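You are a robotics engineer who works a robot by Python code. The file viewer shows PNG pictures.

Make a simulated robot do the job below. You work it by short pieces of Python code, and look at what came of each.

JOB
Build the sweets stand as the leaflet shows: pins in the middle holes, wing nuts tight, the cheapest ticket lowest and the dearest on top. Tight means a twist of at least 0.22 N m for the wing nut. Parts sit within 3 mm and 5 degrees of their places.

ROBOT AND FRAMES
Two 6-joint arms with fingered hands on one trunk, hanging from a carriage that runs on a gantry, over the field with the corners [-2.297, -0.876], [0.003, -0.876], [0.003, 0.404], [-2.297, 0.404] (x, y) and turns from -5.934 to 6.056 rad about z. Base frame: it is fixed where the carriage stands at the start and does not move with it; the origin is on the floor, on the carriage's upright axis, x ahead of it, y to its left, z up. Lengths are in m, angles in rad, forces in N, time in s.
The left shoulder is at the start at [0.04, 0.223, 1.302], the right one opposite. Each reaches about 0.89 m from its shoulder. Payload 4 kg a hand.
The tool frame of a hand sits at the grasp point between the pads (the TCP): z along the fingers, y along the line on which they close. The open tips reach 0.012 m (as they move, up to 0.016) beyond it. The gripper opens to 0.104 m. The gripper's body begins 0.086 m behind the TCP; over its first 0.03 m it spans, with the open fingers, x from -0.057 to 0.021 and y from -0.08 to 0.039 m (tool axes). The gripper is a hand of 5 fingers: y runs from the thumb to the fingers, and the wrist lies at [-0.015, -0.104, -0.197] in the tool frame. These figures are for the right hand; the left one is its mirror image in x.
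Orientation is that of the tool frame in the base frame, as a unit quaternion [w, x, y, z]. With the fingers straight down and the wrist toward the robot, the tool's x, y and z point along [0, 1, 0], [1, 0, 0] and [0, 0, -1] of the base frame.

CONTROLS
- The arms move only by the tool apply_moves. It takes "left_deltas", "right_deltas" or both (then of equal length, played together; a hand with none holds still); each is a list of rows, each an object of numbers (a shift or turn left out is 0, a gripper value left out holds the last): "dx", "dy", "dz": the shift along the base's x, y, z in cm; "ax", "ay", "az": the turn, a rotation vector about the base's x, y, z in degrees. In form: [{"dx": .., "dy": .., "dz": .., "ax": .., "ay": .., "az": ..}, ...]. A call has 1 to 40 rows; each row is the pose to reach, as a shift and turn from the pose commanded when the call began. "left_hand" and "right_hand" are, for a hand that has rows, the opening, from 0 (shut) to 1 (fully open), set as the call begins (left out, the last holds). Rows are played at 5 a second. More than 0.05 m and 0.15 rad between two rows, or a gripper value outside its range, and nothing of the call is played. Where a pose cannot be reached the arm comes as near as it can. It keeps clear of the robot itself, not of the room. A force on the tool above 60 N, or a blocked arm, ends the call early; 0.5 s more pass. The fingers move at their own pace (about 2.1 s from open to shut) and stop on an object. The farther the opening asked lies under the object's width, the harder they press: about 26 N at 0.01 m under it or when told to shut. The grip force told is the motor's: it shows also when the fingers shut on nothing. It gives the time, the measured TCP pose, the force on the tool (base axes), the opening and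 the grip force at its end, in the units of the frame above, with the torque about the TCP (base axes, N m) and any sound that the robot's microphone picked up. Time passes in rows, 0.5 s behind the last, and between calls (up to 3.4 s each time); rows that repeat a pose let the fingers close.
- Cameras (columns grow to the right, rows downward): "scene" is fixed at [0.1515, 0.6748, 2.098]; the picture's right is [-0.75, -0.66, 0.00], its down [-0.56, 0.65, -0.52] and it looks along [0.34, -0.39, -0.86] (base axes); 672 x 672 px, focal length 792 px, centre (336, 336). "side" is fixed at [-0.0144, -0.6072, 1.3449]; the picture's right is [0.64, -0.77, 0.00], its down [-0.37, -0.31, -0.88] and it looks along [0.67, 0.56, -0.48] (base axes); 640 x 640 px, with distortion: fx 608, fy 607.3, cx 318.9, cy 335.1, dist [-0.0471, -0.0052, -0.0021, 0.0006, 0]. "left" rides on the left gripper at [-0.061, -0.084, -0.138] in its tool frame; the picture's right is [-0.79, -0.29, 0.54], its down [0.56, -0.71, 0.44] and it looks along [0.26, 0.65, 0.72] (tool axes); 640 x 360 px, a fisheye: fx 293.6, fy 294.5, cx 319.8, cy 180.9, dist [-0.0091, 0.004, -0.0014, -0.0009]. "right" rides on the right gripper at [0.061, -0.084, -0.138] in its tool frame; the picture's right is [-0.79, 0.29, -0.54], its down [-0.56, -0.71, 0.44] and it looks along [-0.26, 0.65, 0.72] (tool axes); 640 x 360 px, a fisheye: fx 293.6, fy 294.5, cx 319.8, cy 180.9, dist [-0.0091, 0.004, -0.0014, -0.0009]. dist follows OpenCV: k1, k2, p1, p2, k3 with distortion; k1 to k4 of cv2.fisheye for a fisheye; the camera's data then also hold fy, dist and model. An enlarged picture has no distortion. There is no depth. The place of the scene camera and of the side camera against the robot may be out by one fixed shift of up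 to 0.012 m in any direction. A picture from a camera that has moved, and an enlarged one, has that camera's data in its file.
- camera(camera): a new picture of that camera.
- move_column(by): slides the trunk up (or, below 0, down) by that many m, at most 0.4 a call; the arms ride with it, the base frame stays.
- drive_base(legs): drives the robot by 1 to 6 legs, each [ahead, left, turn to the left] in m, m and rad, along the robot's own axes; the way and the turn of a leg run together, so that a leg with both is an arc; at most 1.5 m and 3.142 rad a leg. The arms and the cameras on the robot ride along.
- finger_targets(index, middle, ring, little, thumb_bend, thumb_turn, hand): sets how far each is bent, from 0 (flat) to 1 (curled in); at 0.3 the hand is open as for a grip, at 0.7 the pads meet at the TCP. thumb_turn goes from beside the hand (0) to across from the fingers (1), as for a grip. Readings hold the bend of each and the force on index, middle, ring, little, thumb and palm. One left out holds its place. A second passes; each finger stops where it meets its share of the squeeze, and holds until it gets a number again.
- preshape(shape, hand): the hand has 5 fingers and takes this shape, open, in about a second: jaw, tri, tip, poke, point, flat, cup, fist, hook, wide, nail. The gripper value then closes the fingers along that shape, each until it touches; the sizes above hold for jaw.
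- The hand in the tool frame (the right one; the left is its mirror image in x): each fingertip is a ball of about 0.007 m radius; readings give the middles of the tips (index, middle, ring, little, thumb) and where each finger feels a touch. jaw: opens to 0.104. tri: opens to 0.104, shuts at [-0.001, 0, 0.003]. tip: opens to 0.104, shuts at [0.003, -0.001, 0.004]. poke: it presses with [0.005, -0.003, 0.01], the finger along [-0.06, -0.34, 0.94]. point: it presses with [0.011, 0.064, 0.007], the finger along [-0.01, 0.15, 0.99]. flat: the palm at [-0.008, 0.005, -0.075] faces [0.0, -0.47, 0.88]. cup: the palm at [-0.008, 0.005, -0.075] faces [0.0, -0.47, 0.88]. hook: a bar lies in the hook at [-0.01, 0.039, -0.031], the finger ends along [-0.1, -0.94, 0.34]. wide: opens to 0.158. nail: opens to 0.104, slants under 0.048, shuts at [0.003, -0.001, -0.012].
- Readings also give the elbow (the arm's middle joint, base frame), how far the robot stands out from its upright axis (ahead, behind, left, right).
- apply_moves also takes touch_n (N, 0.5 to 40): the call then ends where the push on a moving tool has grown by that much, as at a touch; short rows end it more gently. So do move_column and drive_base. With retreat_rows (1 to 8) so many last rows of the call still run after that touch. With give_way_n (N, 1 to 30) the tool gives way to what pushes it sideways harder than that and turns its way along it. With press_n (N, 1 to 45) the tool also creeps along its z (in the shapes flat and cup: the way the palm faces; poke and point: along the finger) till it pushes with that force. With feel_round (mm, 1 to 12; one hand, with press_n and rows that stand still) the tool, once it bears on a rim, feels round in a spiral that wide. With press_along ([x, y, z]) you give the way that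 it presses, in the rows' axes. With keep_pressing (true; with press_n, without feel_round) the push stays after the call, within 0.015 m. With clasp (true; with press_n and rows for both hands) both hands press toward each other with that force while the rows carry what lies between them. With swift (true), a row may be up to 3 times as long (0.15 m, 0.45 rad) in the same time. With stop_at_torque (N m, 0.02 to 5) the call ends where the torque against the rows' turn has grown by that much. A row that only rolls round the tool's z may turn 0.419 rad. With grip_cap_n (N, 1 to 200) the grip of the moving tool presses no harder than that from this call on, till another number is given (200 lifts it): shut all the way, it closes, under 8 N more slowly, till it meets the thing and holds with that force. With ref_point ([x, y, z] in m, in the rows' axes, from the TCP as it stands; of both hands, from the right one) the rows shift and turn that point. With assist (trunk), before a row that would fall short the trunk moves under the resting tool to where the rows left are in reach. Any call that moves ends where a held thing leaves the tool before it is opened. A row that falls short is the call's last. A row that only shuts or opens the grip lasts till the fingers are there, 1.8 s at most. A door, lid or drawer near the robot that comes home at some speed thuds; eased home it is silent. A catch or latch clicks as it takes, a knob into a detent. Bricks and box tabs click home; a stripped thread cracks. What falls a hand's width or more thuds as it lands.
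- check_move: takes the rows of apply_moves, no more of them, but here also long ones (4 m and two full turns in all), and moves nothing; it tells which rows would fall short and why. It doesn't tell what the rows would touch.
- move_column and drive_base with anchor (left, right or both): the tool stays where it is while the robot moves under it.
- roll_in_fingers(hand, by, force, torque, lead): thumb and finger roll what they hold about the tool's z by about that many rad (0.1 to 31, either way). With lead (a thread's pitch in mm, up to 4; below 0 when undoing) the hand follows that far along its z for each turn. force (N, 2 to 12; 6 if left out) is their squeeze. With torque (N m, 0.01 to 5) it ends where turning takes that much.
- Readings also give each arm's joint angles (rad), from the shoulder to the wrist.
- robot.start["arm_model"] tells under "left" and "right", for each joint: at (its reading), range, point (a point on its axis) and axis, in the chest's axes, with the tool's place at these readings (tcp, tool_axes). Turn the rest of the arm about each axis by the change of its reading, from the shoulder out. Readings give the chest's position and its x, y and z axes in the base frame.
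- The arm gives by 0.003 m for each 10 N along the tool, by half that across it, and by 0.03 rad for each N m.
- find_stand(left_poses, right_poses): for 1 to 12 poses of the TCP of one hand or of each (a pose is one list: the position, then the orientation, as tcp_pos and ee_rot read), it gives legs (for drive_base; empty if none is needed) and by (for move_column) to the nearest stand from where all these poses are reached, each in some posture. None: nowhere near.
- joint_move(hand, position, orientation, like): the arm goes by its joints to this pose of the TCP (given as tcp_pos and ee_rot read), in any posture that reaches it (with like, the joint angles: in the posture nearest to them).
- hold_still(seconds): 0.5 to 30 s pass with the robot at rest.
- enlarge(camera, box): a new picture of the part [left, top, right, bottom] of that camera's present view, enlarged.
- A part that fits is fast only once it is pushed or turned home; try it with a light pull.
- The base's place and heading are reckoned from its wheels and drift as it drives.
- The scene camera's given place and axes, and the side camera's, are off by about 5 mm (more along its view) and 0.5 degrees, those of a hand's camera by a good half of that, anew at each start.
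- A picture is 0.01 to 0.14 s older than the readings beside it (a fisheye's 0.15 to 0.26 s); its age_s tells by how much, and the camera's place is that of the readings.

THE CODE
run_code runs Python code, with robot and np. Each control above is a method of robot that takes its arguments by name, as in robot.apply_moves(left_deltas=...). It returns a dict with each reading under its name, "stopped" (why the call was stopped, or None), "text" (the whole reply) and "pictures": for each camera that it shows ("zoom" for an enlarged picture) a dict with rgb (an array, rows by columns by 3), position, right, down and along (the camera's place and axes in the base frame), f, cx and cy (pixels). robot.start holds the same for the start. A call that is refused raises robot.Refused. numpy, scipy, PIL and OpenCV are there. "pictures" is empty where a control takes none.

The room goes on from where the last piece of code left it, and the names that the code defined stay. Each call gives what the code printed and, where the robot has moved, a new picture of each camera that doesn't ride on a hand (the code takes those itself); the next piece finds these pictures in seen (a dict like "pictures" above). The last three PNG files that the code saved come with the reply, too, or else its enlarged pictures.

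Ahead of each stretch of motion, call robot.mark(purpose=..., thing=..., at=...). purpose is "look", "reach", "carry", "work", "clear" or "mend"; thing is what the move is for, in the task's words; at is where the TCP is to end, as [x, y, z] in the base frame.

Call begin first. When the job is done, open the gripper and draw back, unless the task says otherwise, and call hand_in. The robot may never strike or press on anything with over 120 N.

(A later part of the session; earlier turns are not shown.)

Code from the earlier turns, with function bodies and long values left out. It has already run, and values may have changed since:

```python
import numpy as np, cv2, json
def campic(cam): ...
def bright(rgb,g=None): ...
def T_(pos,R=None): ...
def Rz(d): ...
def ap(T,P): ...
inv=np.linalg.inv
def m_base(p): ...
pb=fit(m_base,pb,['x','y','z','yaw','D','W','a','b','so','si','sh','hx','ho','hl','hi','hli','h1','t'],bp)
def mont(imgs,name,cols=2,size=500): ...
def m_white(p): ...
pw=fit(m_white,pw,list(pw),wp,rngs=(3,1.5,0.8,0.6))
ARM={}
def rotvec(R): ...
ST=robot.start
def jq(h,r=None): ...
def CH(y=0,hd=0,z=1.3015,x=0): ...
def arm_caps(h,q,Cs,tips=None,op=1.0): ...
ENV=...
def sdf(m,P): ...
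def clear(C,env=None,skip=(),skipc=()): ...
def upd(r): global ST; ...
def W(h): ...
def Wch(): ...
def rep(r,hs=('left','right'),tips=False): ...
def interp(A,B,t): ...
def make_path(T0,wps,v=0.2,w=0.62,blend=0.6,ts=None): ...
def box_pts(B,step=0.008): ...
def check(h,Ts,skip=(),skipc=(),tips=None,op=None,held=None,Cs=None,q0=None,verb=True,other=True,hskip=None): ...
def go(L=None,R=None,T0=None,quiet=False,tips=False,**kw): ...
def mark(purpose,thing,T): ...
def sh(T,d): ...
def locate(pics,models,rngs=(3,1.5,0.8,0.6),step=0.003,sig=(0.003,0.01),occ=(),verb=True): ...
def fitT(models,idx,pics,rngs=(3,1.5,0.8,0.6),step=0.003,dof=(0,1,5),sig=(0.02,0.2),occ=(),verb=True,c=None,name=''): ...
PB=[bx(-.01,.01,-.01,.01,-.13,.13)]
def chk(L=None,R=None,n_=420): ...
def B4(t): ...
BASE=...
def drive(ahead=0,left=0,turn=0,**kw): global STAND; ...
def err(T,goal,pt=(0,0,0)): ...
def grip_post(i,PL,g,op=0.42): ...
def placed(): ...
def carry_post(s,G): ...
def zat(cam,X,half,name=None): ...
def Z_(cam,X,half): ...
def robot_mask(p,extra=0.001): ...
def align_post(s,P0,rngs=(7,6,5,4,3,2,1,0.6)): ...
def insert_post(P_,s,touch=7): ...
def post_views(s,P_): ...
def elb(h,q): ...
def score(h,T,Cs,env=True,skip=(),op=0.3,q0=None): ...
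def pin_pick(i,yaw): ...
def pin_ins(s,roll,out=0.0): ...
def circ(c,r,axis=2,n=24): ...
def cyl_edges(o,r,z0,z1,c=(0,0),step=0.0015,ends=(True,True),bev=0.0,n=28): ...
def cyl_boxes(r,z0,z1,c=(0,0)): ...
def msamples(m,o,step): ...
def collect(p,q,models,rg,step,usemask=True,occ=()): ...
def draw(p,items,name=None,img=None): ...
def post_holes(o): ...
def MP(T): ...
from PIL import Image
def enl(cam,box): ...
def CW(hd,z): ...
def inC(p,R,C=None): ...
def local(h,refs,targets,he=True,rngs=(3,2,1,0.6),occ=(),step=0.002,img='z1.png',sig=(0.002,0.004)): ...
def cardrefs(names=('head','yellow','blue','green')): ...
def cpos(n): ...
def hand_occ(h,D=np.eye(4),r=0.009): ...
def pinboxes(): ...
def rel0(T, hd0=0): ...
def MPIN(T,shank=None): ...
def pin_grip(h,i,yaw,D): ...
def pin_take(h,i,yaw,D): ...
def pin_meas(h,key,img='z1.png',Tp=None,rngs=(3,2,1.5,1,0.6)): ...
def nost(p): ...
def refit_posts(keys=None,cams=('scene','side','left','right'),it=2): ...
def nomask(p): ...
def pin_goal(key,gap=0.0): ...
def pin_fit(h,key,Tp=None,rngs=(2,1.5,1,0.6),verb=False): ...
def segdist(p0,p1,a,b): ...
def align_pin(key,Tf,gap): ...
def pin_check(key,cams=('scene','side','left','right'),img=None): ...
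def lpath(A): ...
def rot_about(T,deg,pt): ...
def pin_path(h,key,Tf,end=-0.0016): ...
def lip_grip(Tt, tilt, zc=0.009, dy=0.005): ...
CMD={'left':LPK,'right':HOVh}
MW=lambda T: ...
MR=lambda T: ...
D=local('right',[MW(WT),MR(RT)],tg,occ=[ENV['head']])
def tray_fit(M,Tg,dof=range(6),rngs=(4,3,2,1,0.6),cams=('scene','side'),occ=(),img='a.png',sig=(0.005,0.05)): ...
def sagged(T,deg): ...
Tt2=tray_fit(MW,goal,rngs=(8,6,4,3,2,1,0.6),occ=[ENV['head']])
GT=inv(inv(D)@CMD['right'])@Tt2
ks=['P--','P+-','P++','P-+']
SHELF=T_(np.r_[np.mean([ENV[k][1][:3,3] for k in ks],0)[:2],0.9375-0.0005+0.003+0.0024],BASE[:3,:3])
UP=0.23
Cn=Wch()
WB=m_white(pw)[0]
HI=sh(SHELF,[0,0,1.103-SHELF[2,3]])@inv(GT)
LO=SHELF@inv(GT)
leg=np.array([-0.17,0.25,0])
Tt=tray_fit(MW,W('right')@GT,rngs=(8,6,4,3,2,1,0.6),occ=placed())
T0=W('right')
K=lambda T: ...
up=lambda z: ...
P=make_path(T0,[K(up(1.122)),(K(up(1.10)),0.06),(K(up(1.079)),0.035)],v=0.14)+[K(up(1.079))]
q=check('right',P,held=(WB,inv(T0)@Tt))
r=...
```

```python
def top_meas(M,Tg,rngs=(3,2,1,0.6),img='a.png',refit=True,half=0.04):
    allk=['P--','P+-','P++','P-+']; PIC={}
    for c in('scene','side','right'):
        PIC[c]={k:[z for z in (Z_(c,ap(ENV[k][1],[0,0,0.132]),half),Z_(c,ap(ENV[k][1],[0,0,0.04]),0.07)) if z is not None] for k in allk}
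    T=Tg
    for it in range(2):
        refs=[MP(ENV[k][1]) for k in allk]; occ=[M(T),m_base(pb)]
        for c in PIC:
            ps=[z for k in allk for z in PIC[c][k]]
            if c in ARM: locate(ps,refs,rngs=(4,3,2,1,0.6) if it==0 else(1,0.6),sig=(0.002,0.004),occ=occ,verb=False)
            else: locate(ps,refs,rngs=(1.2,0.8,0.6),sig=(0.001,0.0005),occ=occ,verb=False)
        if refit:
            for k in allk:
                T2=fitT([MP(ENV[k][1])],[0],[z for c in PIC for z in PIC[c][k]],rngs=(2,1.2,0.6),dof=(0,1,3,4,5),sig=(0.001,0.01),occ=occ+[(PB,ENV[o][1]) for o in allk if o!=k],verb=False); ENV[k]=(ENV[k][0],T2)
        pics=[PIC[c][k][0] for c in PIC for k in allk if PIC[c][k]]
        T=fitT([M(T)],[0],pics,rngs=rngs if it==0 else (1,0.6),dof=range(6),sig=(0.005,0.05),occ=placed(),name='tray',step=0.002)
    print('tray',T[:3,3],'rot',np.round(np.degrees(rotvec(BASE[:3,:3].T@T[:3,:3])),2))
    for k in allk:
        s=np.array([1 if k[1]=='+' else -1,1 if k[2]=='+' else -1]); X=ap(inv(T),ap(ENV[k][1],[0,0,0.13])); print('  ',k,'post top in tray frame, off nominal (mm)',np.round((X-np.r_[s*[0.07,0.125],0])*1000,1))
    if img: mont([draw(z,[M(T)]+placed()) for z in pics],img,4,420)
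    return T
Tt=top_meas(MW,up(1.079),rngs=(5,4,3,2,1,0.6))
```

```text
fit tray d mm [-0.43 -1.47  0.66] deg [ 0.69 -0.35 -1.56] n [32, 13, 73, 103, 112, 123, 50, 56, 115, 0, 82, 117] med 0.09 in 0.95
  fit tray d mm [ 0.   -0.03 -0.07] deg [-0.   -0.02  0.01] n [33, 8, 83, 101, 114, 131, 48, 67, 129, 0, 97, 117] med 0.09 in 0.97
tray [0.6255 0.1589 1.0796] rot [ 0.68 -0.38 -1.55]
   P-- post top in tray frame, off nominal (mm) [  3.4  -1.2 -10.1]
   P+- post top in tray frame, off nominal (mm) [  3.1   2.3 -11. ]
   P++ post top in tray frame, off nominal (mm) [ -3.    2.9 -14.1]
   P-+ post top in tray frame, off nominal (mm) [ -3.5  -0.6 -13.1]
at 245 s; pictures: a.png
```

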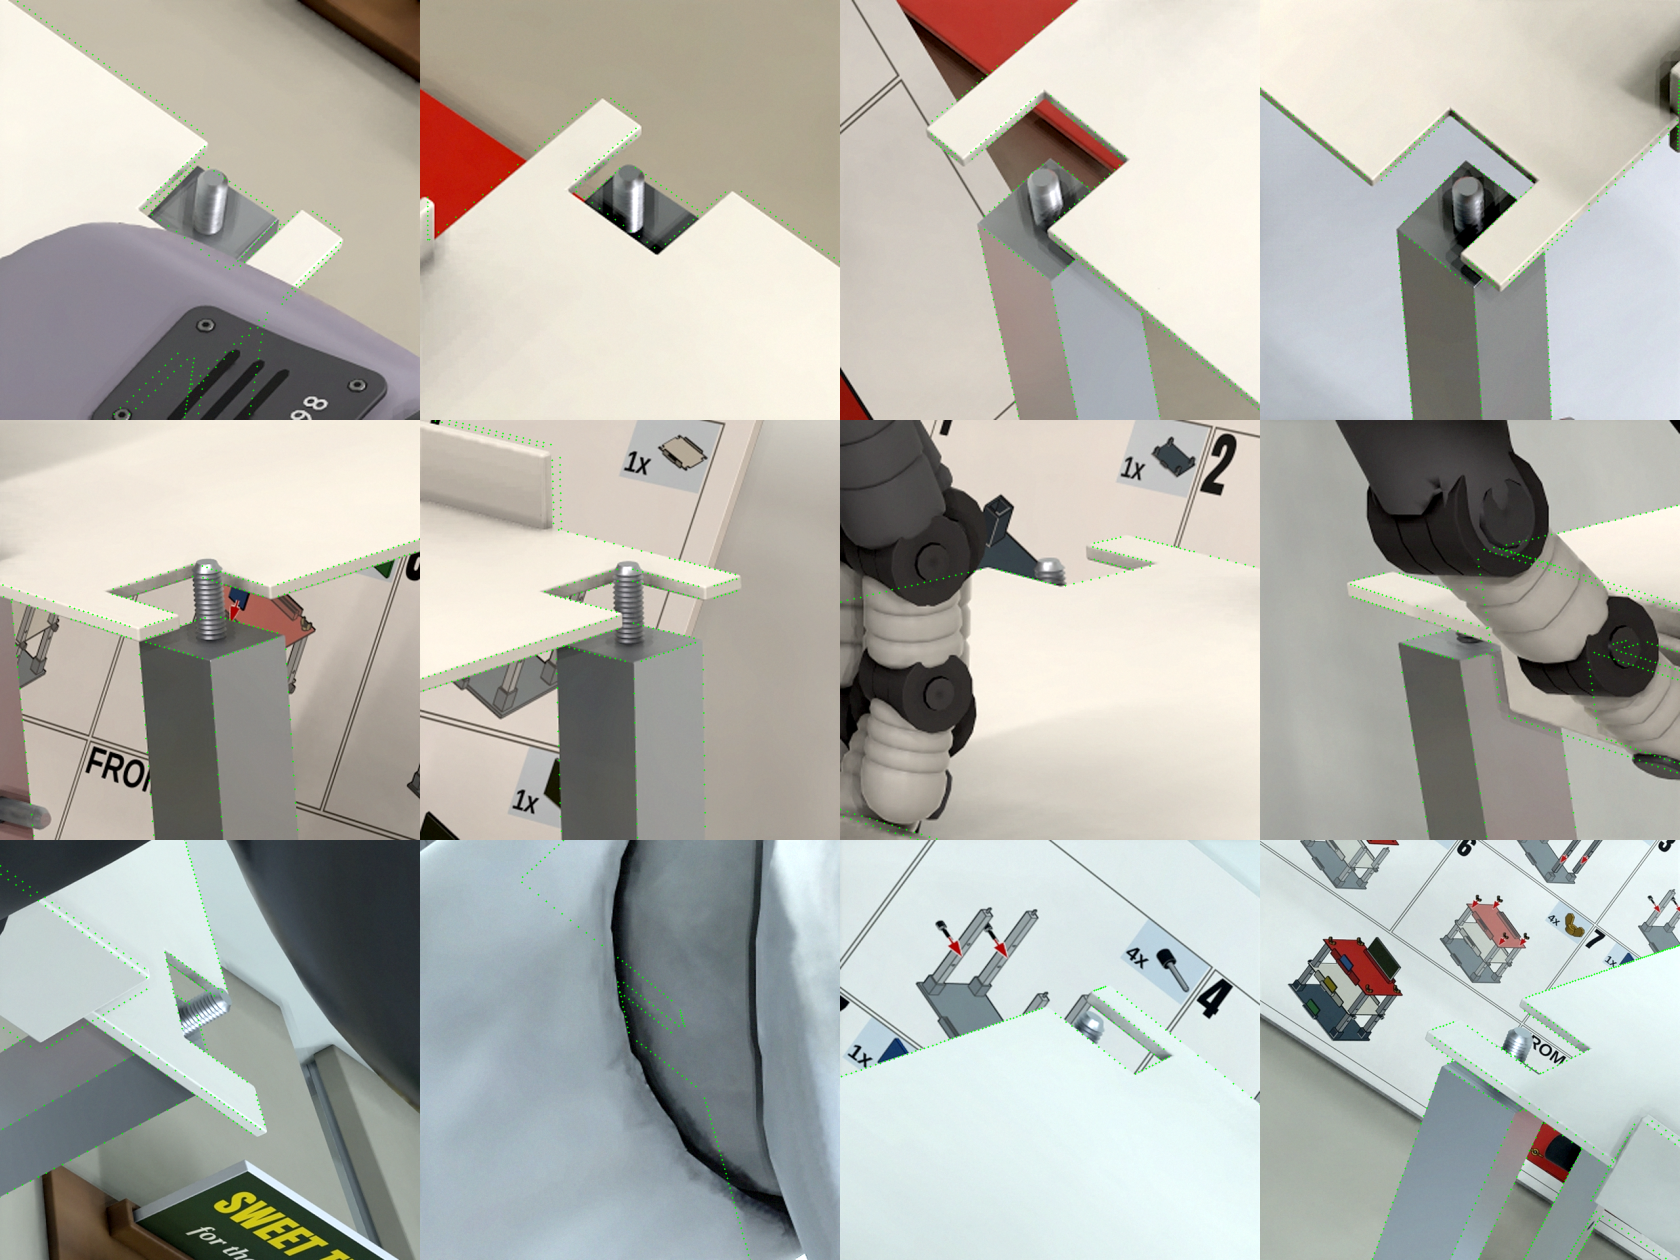

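```python
allk=['P--','P+-','P++','P-+']
def tops_frame(z):
    X=np.array([ap(ENV[k][1],[0,0,0.13]) for k in allk]); N=np.array([[1 if k[1]=='+' else -1,1 if k[2]=='+' else -1] for k in allk])*[0.07,0.125]
    c=X.mean(0); Y=X[:,:2]-c[:2]; a=np.arctan2((N[:,0]*Y[:,1]-N[:,1]*Y[:,0]).sum(),(N*Y).sum()); return T_([c[0],c[1],z],Rz(np.degrees(a)))
T0=W('right'); g=tops_frame(1.0732); Gt=g@inv(Tt)@T0
r=go(R=[interp(T0,Gt,s) for s in(0.15,0.45,0.75,0.93,1,1)],touch_n=3); CMD['right']=Gt
Tt=top_meas(MW,g)
```

```text
t 246.3 stopped: None
  right [0.5267 0.1647 1.0825] F [-0.2, 0.4, -2.6] M [0.01, 0.26, -0.02] w 0.0083 grip 26.1 jaw ff [17.0, 7.3, 4.0, 0.0, 28.4, 0.0]
   right_touch: [[0.0076, 0.0078, 0.0025], [-0.0099, 0.0075, 0.0027], [-0.0267, 0.0068, -0.0023], -, [0.0002, -0.0103, 0.004]] | right joints allow a turn about the tool's z of: [2.443, -2.094]
  fit tray d mm [-0.65  1.79 -0.2 ] deg [-0.04 -0.15  1.71] n [42, 43, 71, 108, 106, 117, 32, 16, 83, 0, 41, 112] med 0.15 in 0.87
  fit tray d mm [-0.1  -0.01  0.03] deg [0.   0.04 0.  ] n [46, 61, 87, 107, 99, 127, 31, 18, 107, 0, 52, 126] med 0.16 in 0.90
tray [0.6248 0.1617 1.073 ] rot [-0.03 -0.11  1.65]
   P-- post top in tray frame, off nominal (mm) [-2.9  0.  -5.5]
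   P+- post top in tray frame, off nominal (mm) [-2.9 -3.9 -5.7]
   P++ post top in tray frame, off nominal (mm) [ 4.8 -3.7 -5.6]
   P-+ post top in tray frame, off nominal (mm) [ 4.1  0.7 -5.3]
at 246 s; pictures: scene, side, a.png
```

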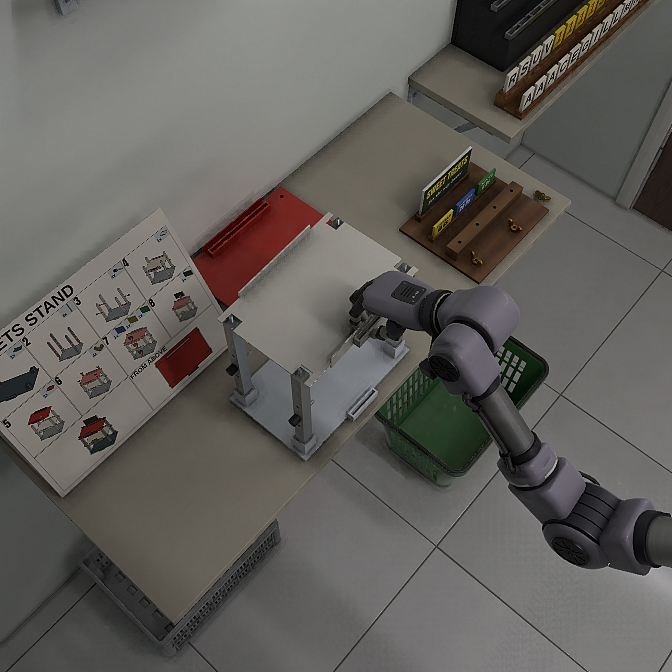

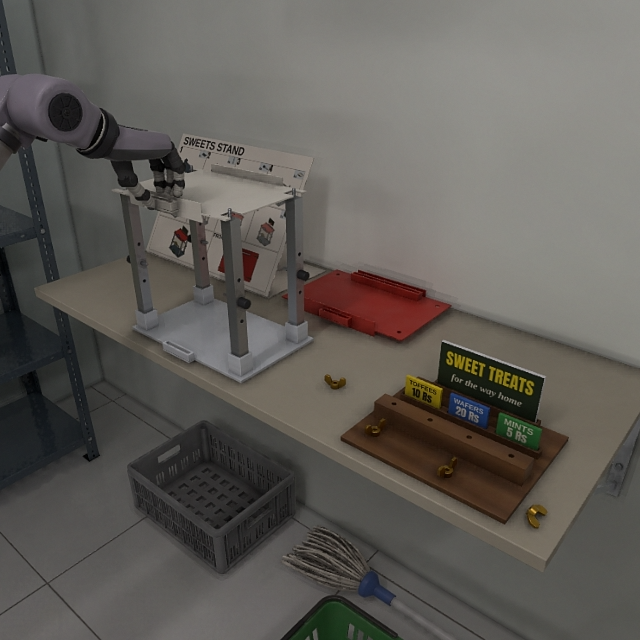

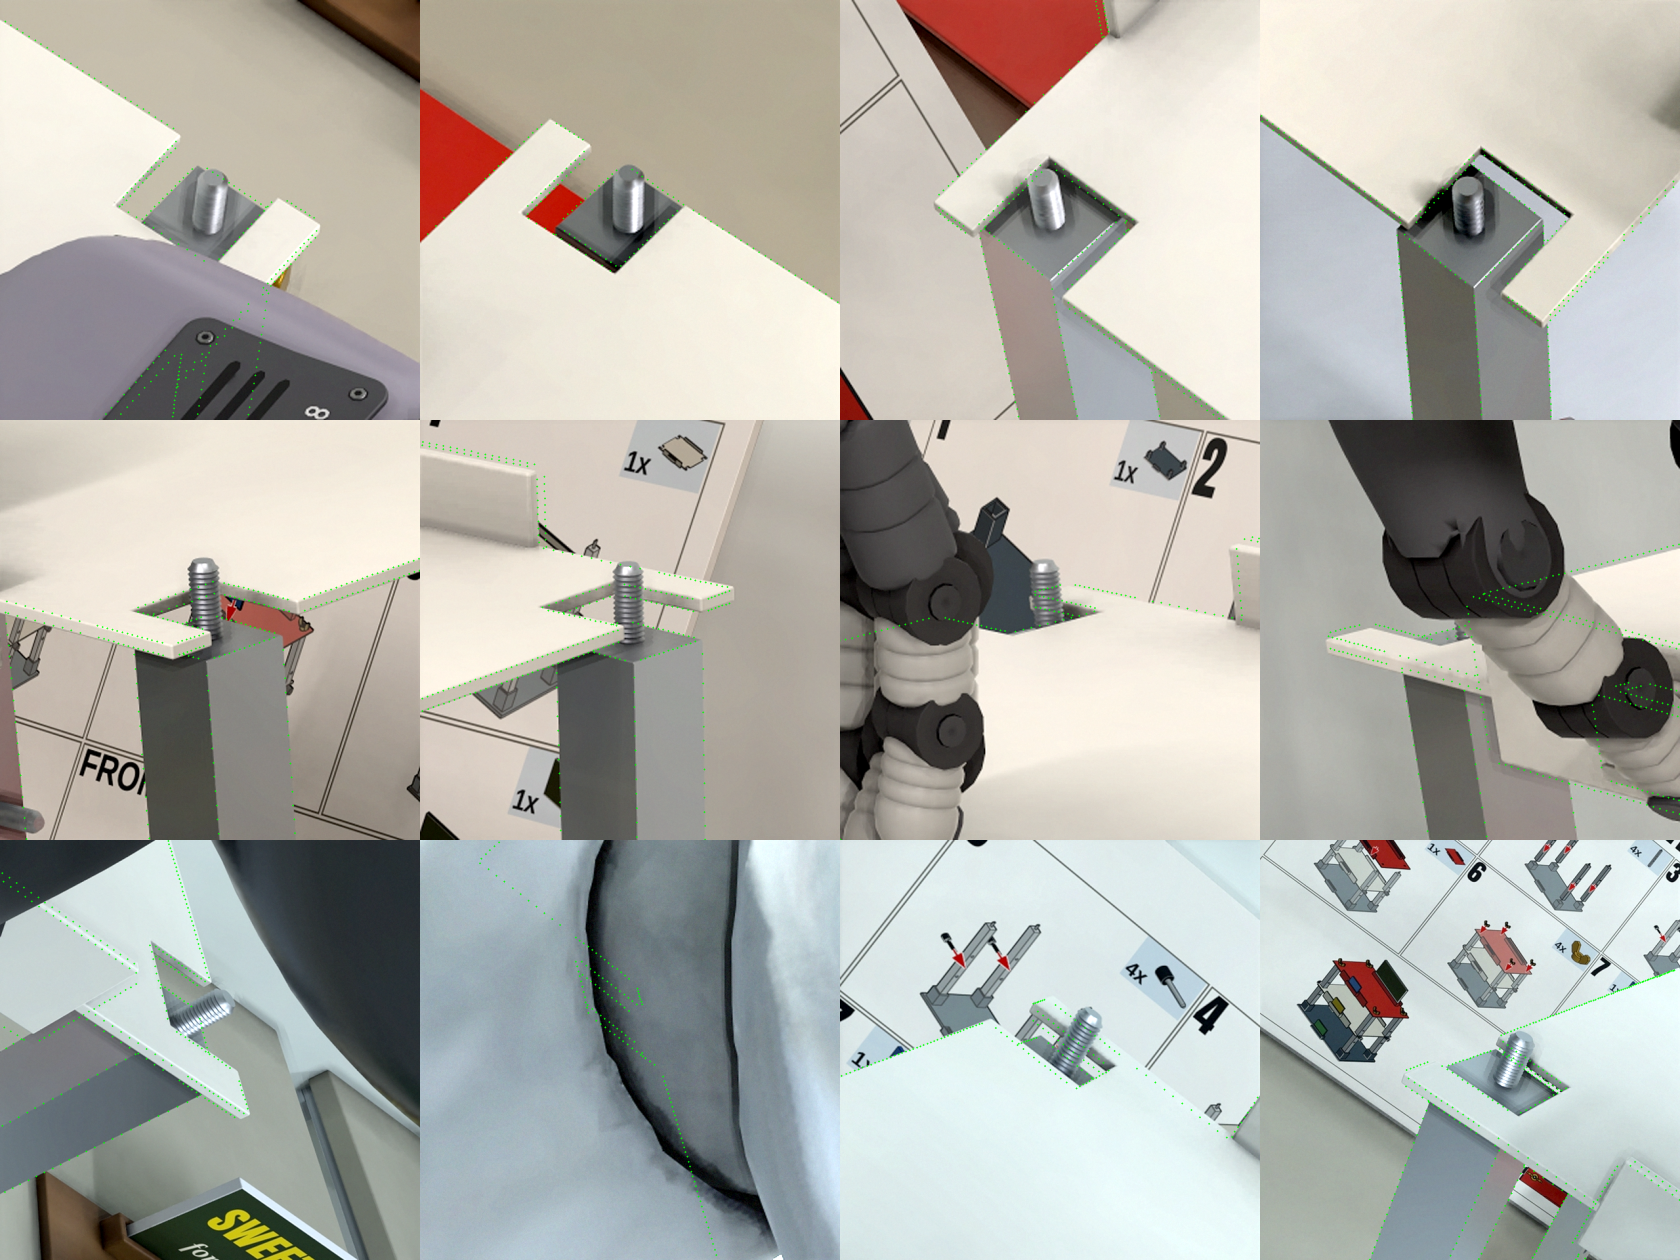

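```python
r=robot.camera(camera='side'); print({k:v for k,v in r.items() if k not in('pictures','text')}.get('t'),r['pictures']['side'].get('age_s'),r['text'][:600])
Tt=top_meas(MW,g,img=None,refit=False)
```

```text
None 0.088 taken
  fit tray d mm [-0.64  1.78 -0.15] deg [-0.05 -0.18  1.72] n [52, 58, 74, 103, 101, 122, 27, 16, 102, 0, 51, 110] med 0.13 in 0.93
  fit tray d mm [-0.05 -0.02 -0.01] deg [-0.   -0.   -0.01] n [52, 60, 94, 112, 100, 121, 25, 17, 86, 0, 49, 110] med 0.12 in 0.92
tray [0.6248 0.1616 1.073 ] rot [-0.05 -0.18  1.65]
   P-- post top in tray frame, off nominal (mm) [-2.9  0.1 -5.4]
   P+- post top in tray frame, off nominal (mm) [-2.9 -3.8 -5.8]
   P++ post top in tray frame, off nominal (mm) [ 4.7 -3.7 -5.7]
   P-+ post top in tray frame, off nominal (mm) [ 4.1  0.7 -5.2]
at 246 s; pictures: 1393_zoom.png, 1394_zoom.png, 1395_zoom.png
```

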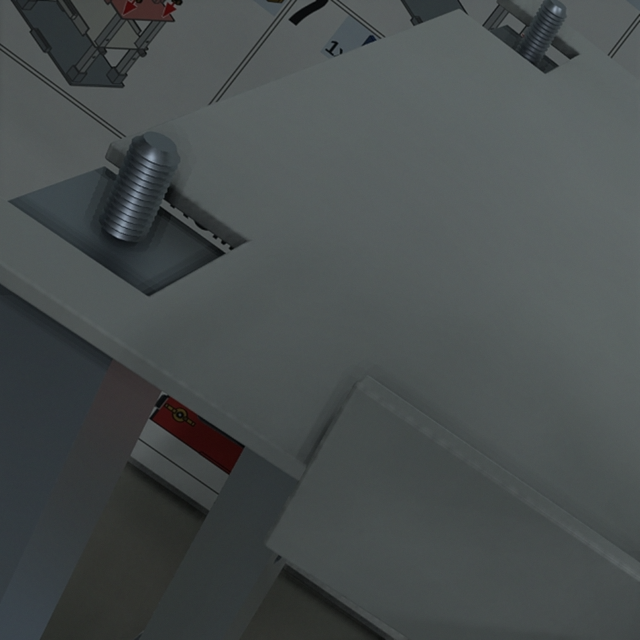

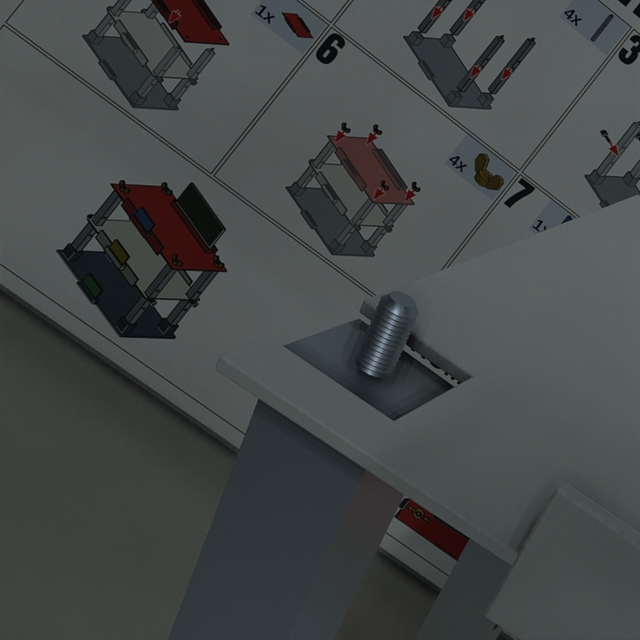

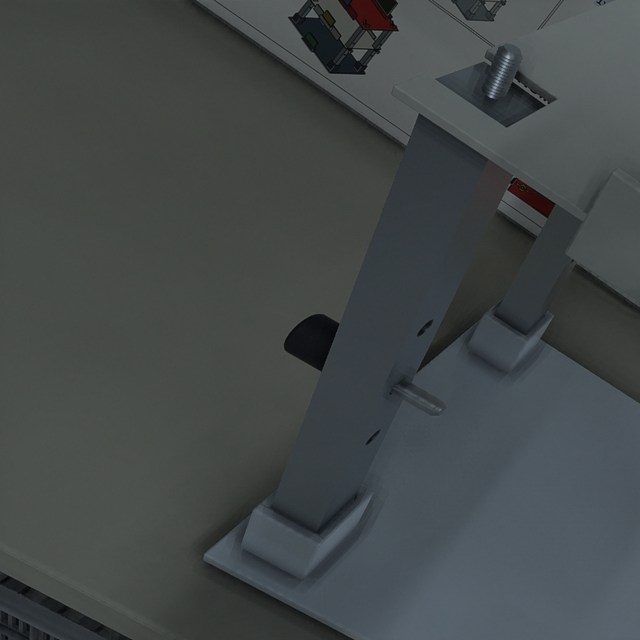

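```python
def quick(M,Tg,rngs=(5,3,2,1,0.6),cams=('scene','side')):
    zs=[z for z in (Z_(c,ap(ENV[k][1],[0,0,0.132]),0.045) for c in cams for k in allk) if z is not None]
    T=fitT([M(Tg)],[0],zs,rngs=rngs,dof=range(6),sig=(0.005,0.05),occ=placed(),verb=False,step=0.002)
    print('  t',ST['t'],'off mm',np.round((T[:3,3]-Tg[:3,3])*1000,1),'rot',np.round(np.degrees(rotvec(Tg[:3,:3].T@T[:3,:3])),2)); return T
quick(MW,g)
for i in range(4):
    r=upd(robot.hold_still(seconds=0.5)); print(r['right_finger forces'],r['right_bend']); quick(MW,g)
Image.fromarray(bright(campic('right')['rgb'])).save('b.png')
```

```text
t 246.3 off mm [-1.6  2.6 -0.4] rot [-0.07 -0.2   1.74]
[16.9, 7.2, 4.1, 0.0, 28.3, 0.0] [0.66, 0.67, 0.67, 0.71, 0.64, 1.0]
  t 246.8 off mm [-1.8  2.8 -0.3] rot [-0.03 -0.25  1.72]
[17.0, 7.1, 4.2, 0.0, 28.4, 0.0] [0.66, 0.67, 0.67, 0.71, 0.64, 1.0]
  t 247.3 off mm [-1.8  2.9 -0.2] rot [-0.03 -0.22  1.74]
[17.3, 7.0, 3.7, 0.0, 28.0, 0.0] [0.66, 0.67, 0.67, 0.71, 0.64, 1.0]
  t 247.8 off mm [-1.8  2.4 -0.3] rot [ 0.19 -0.17  1.43]
[17.4, 7.0, 3.6, 0.0, 28.0, 0.1] [0.66, 0.67, 0.67, 0.71, 0.64, 1.0]
  t 248.3 off mm [-1.8  2.4 -0.3] rot [ 0.19 -0.18  1.42]
at 248 s; pictures: scene, side, b.png
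```

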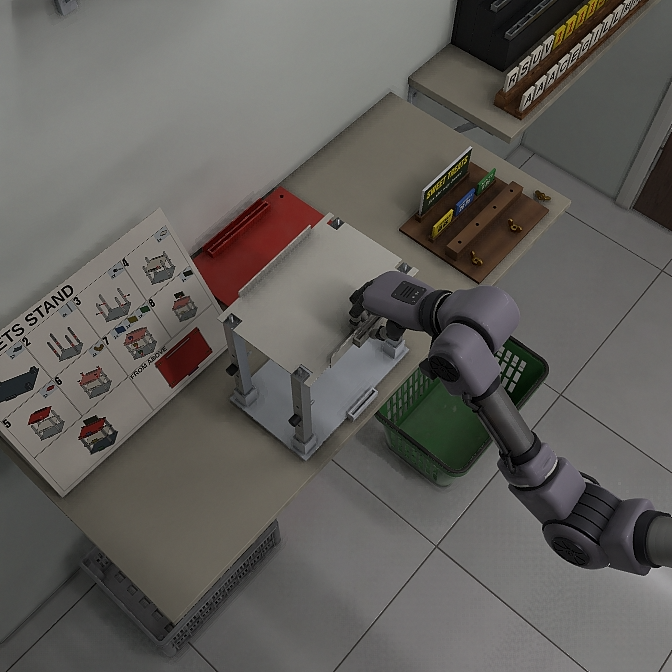

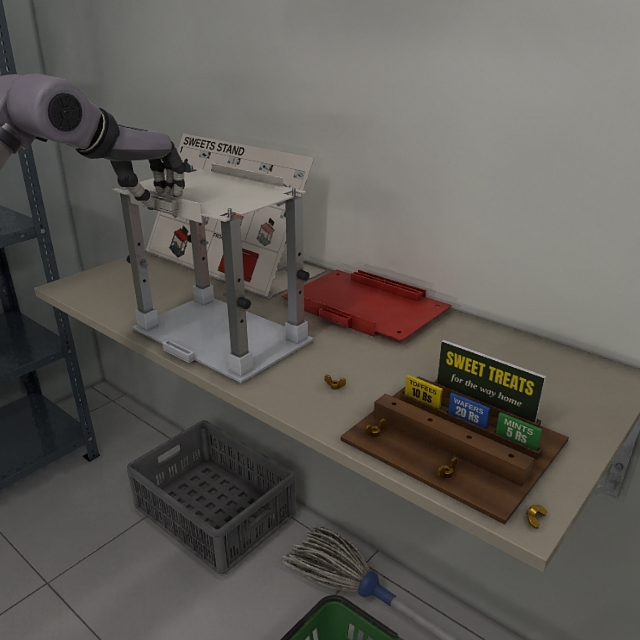

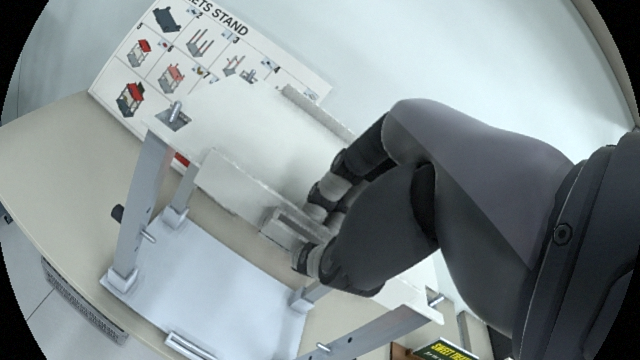

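```python
Tt=top_meas(MW,g,img=None,refit=False)
T0=W('right'); g=tops_frame(1.0722); Gt=g@inv(Tt)@T0
r=go(R=[interp(T0,Gt,s) for s in(0.1,0.3,0.55,0.78,0.93,1,1)],touch_n=3,tips=True); CMD['right']=Gt
err(W('right'),Gt)
Tt=top_meas(MW,g,refit=False)
```

```text
fit tray d mm [-0.85  1.4  -0.46] deg [ 0.04 -0.3   1.35] n [60, 30, 84, 106, 112, 136, 47, 76, 112, 0, 81, 132] med 0.09 in 0.93
  fit tray d mm [ 0.01 -0.    0.01] deg [ 0.01 -0.   -0.  ] n [51, 47, 87, 88, 113, 128, 55, 68, 119, 0, 70, 130] med 0.09 in 0.98
tray [0.6247 0.1613 1.0728] rot [ 0.04 -0.31  1.28]
   P-- post top in tray frame, off nominal (mm) [-1.9 -0.1 -4.8]
   P+- post top in tray frame, off nominal (mm) [-2.  -3.1 -5.5]
   P++ post top in tray frame, off nominal (mm) [ 4.1 -2.8 -5.7]
   P-+ post top in tray frame, off nominal (mm) [ 3.4  0.6 -5. ]
t 250.1 stopped: None
  right [0.5281 0.1663 1.0828] F [0.7, 0.1, -2.2] M [0.02, 0.25, -0.03] w 0.0083 grip 25.7 jaw ff [17.2, 7.0, 3.6, 0.1, 27.8, 0.0]
   tips [[0.0064, 0.0112, 0.0042], [-0.0102, 0.0105, 0.0038], [-0.0266, 0.0121, -0.0006], [-0.0442, 0.0061, -0.0123], [-0.0003, -0.0149, 0.0029]] bend [0.66, 0.67, 0.67, 0.71, 0.64, 1.0]
   right_touch: [[0.0065, 0.0081, 0.003], [-0.0102, 0.0073, 0.003], [-0.027, 0.0068, -0.0027], -, [0.0001, -0.0111, 0.0046]] | right joints allow a turn about the tool's z of: [2.443, -2.094]
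  off at point (mm, goal axes) [ 0.54  0.27 -0.15] rot deg [-0.3   0.08  0.02]
  fit tray d mm [0.26 0.28 0.19] deg [ 0.09 -0.18 -0.1 ] n [55, 64, 87, 107, 120, 121, 53, 66, 122, 0, 78, 119] med 0.08 in 0.98
  fit tray d mm [ 0.02 -0.02 -0.01] deg [ 0.  0. -0.] n [46, 59, 87, 102, 123, 127, 48, 66, 126, 0, 79, 133] med 0.09 in 0.98
tray [0.626  0.1602 1.0724] rot [ 0.09 -0.18 -0.13]
   P-- post top in tray frame, off nominal (mm) [-0.1 -0.7 -4.5]
   P+- post top in tray frame, off nominal (mm) [-0.1 -0.3 -4.9]
   P++ post top in tray frame, off nominal (mm) [-0.2 -0.  -5.3]
   P-+ post top in tray frame, off nominal (mm) [-0.9 -0.  -4.8]
at 250 s; pictures: scene, side, a.png
```

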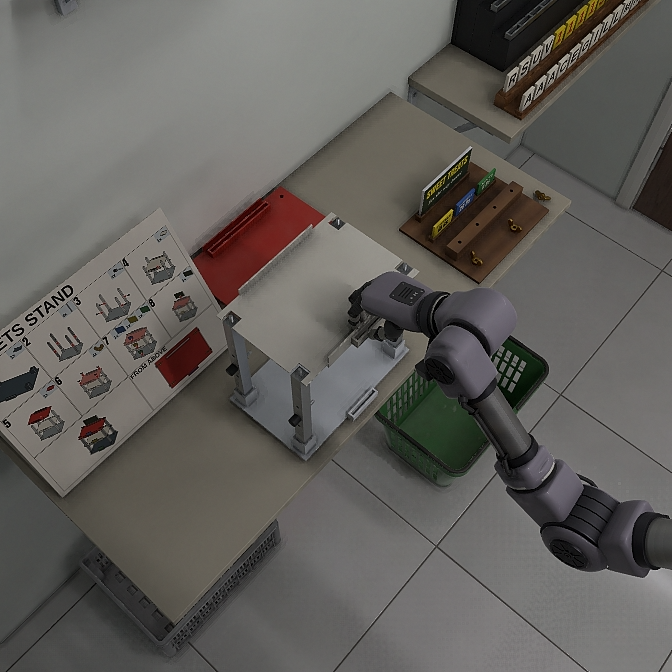

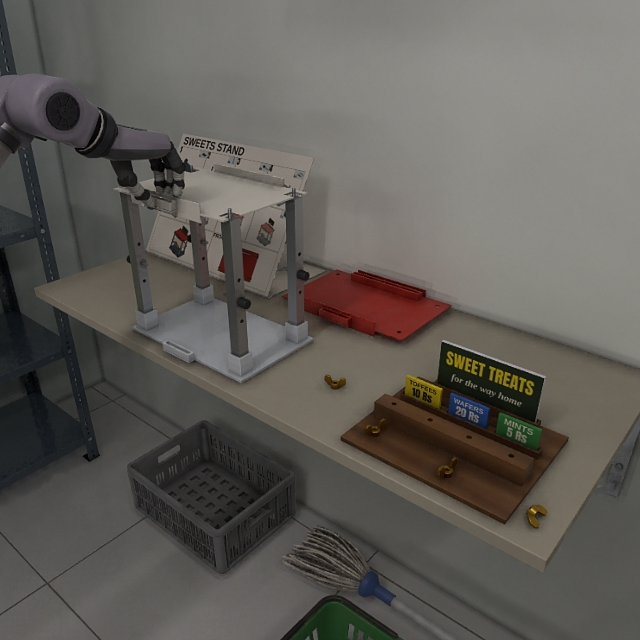

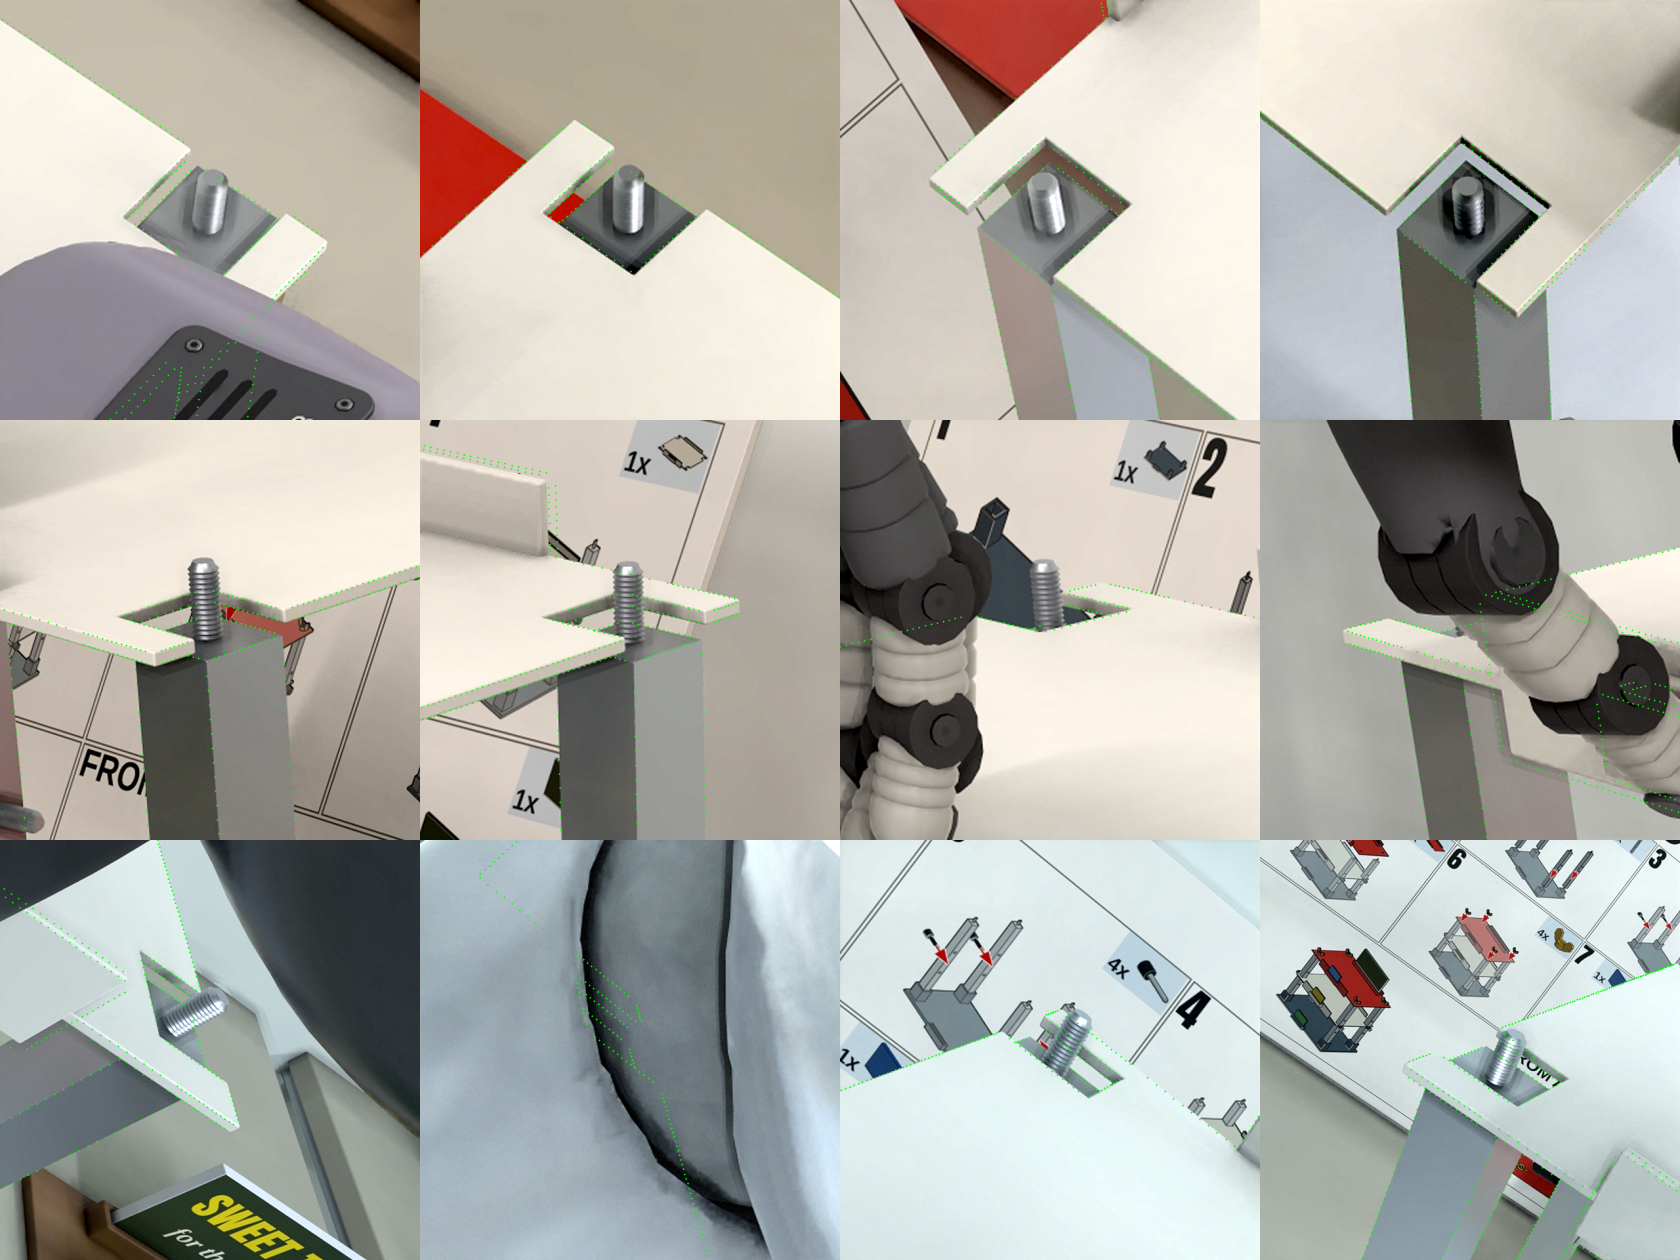

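```python
T0=W('right'); g2=tops_frame(1.057); Gt=T_(g2[:3,3],Tt[:3,:3])@inv(Tt)@T0
ss=np.array([1,2,3.2,4.5,6,7.5,9.5,12,14,15.4])/15.4
P=[interp(T0,Gt,s) for s in ss]
for p_ in P[1:]: p_[:2,3]=Gt[:2,3]
r=go(R=P,touch_n=2); CMD['right']=Gt
Tt=quick(MW,g2)
mont([bright(Z_(c,ap(ENV[k][1],[0,0,0.125]),0.04)['rgb']) for c in('scene','side') for k in allk],'a.png',4,400)
```

```text
t 252.6 stopped: None
  right [0.5278 0.1661 1.0667] F [0.2, 0.1, -3.1] M [0.01, 0.26, 0.0] w 0.0083 grip 26.1 jaw ff [17.0, 7.0, 3.7, 0.1, 27.8, 0.0]
   right_touch: [[0.0072, 0.008, 0.0029], [-0.0104, 0.0069, 0.0033], [-0.0272, 0.0076, -0.0021], -, [0.0, -0.0112, 0.0038]] | right joints allow a turn about the tool's z of: [2.443, -2.094]
  t 252.6 off mm [-1.3  0.7 -1. ] rot [ 0.25  0.29 -0.14]
at 253 s; pictures: scene, side, a.png
```

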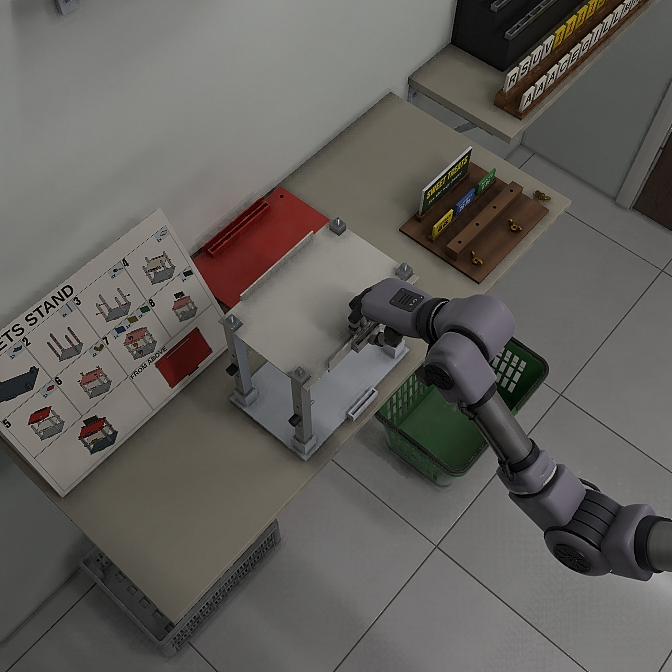

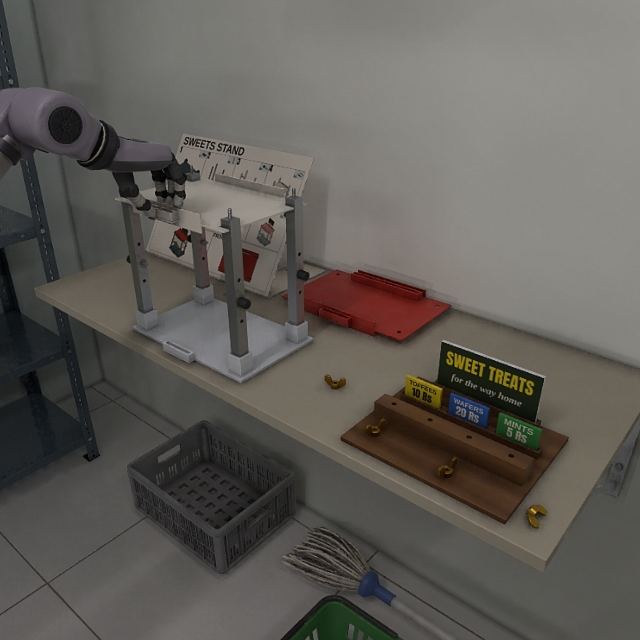

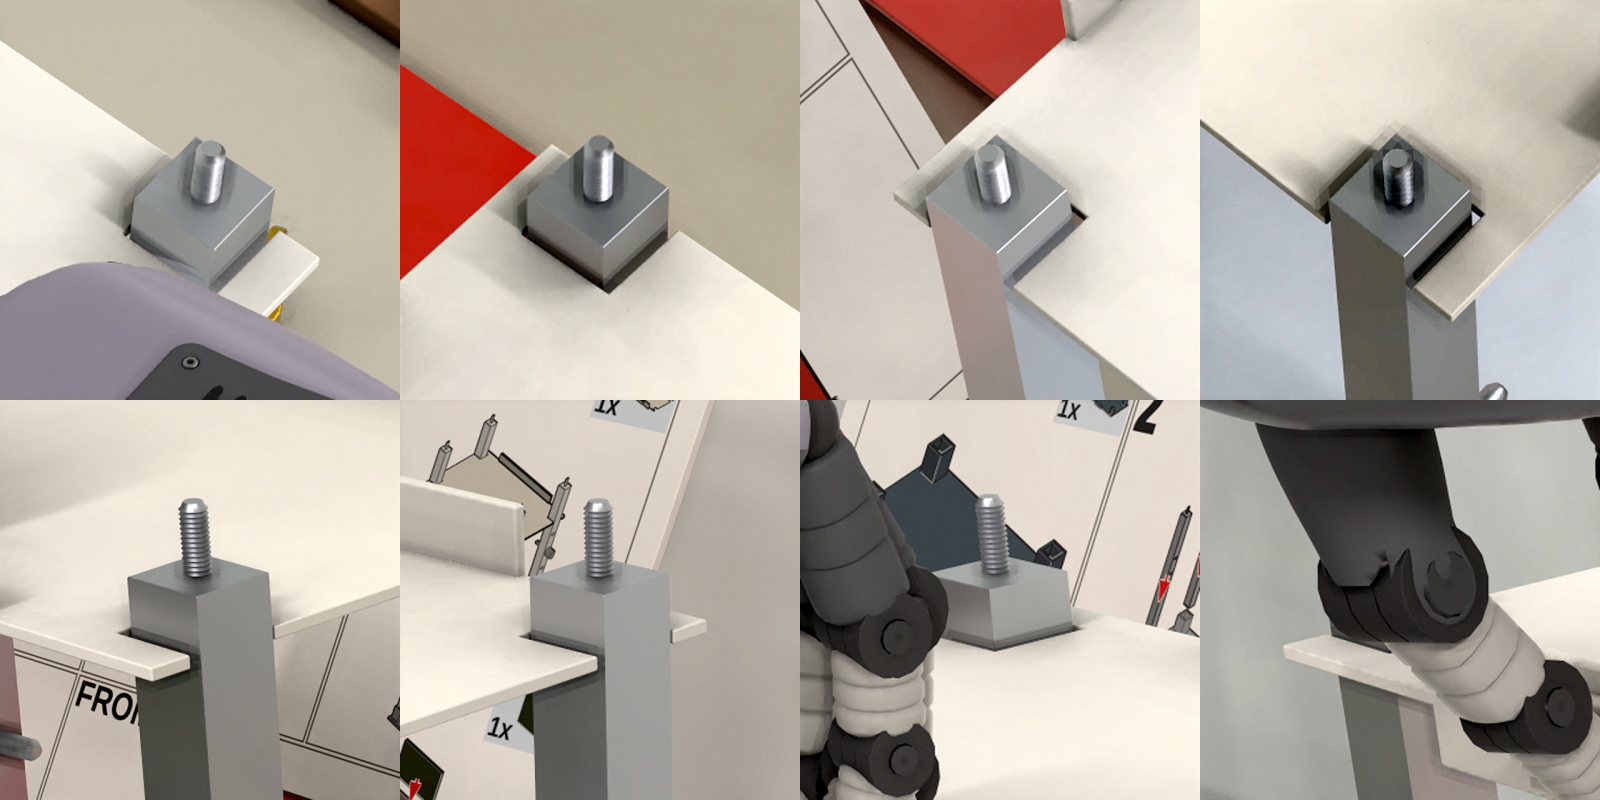

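```python
T0=CMD['right']; dzs=0.9424-1.0562
Gs=sh(T0,[0.0005,0.0003,dzs-0.0012])
hs=list(np.arange(0.003,-dzs-0.006,0.005))+[-dzs-0.004,-dzs-0.002,-dzs-0.0005,-dzs+0.0005,-dzs+0.0012]
P=[interp(T0,Gs,h/(-dzs+0.0012)) for h in hs]+[Gs]
check('right',P[::4]); r=go(R=P,T0=CMD,touch_n=4.5); 
if not r['stopped']: CMD['right']=Gs
def quick2(M,Tg,rngs=(4,3,2,1,0.6),cams=('scene','side'),img='a.png',occ=None):
    zs=[z for z in (Z_(c,ap(Tg,[a*0.07,b*0.12,0]),0.045) for c in cams for a,b in((-1,-1),(1,-1),(1,1),(-1,1))) if z is not None]
    occ=placed() if occ is None else occ
    T=fitT([M(Tg)],[0],zs,rngs=rngs,dof=range(6),sig=(0.005,0.05),occ=occ,verb=False,step=0.002)
    print('  t',ST['t'],T[:3,3],'off mm',np.round((T[:3,3]-Tg[:3,3])*1000,1),'rot',np.round(np.degrees(rotvec(Tg[:3,:3].T@T[:3,:3])),2))
    if img: mont([draw(z,[M(T)]+occ) for z in zs],img,4,400)
    return T
Tt=quick2(MW,SHELF)
```

```text
right 7 rows; margin 0.28 maxdq 0.05 clear (0.0628, 'pinP--', 't3', 6) self (0.3214, 'upper', 'wh', 3) held (9,) q [ 0.51 -0.1   1.47 -0.04 -1.   -0.05]
t 258.2 stopped: None
  right [0.5278 0.1652 0.9532] F [0.9, 1.2, -1.3] M [0.01, 0.25, 0.0] w 0.0084 grip 25.4 jaw ff [16.8, 7.2, 3.4, 0.1, 27.6, 0.0]
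   right_touch: [[0.0068, 0.0089, 0.003], [-0.0097, 0.0077, 0.0022], [-0.0269, 0.0064, -0.0019], -, [0.0002, -0.0115, 0.0041]] | right joints allow a turn about the tool's z of: [2.269, -1.92]
  t 258.2 [0.6259 0.1599 0.9431] off mm [ 0.  -0.5  0.7] rot [ 0.24 -0.18 -0.31]
at 258 s; pictures: scene, side, a.png
```

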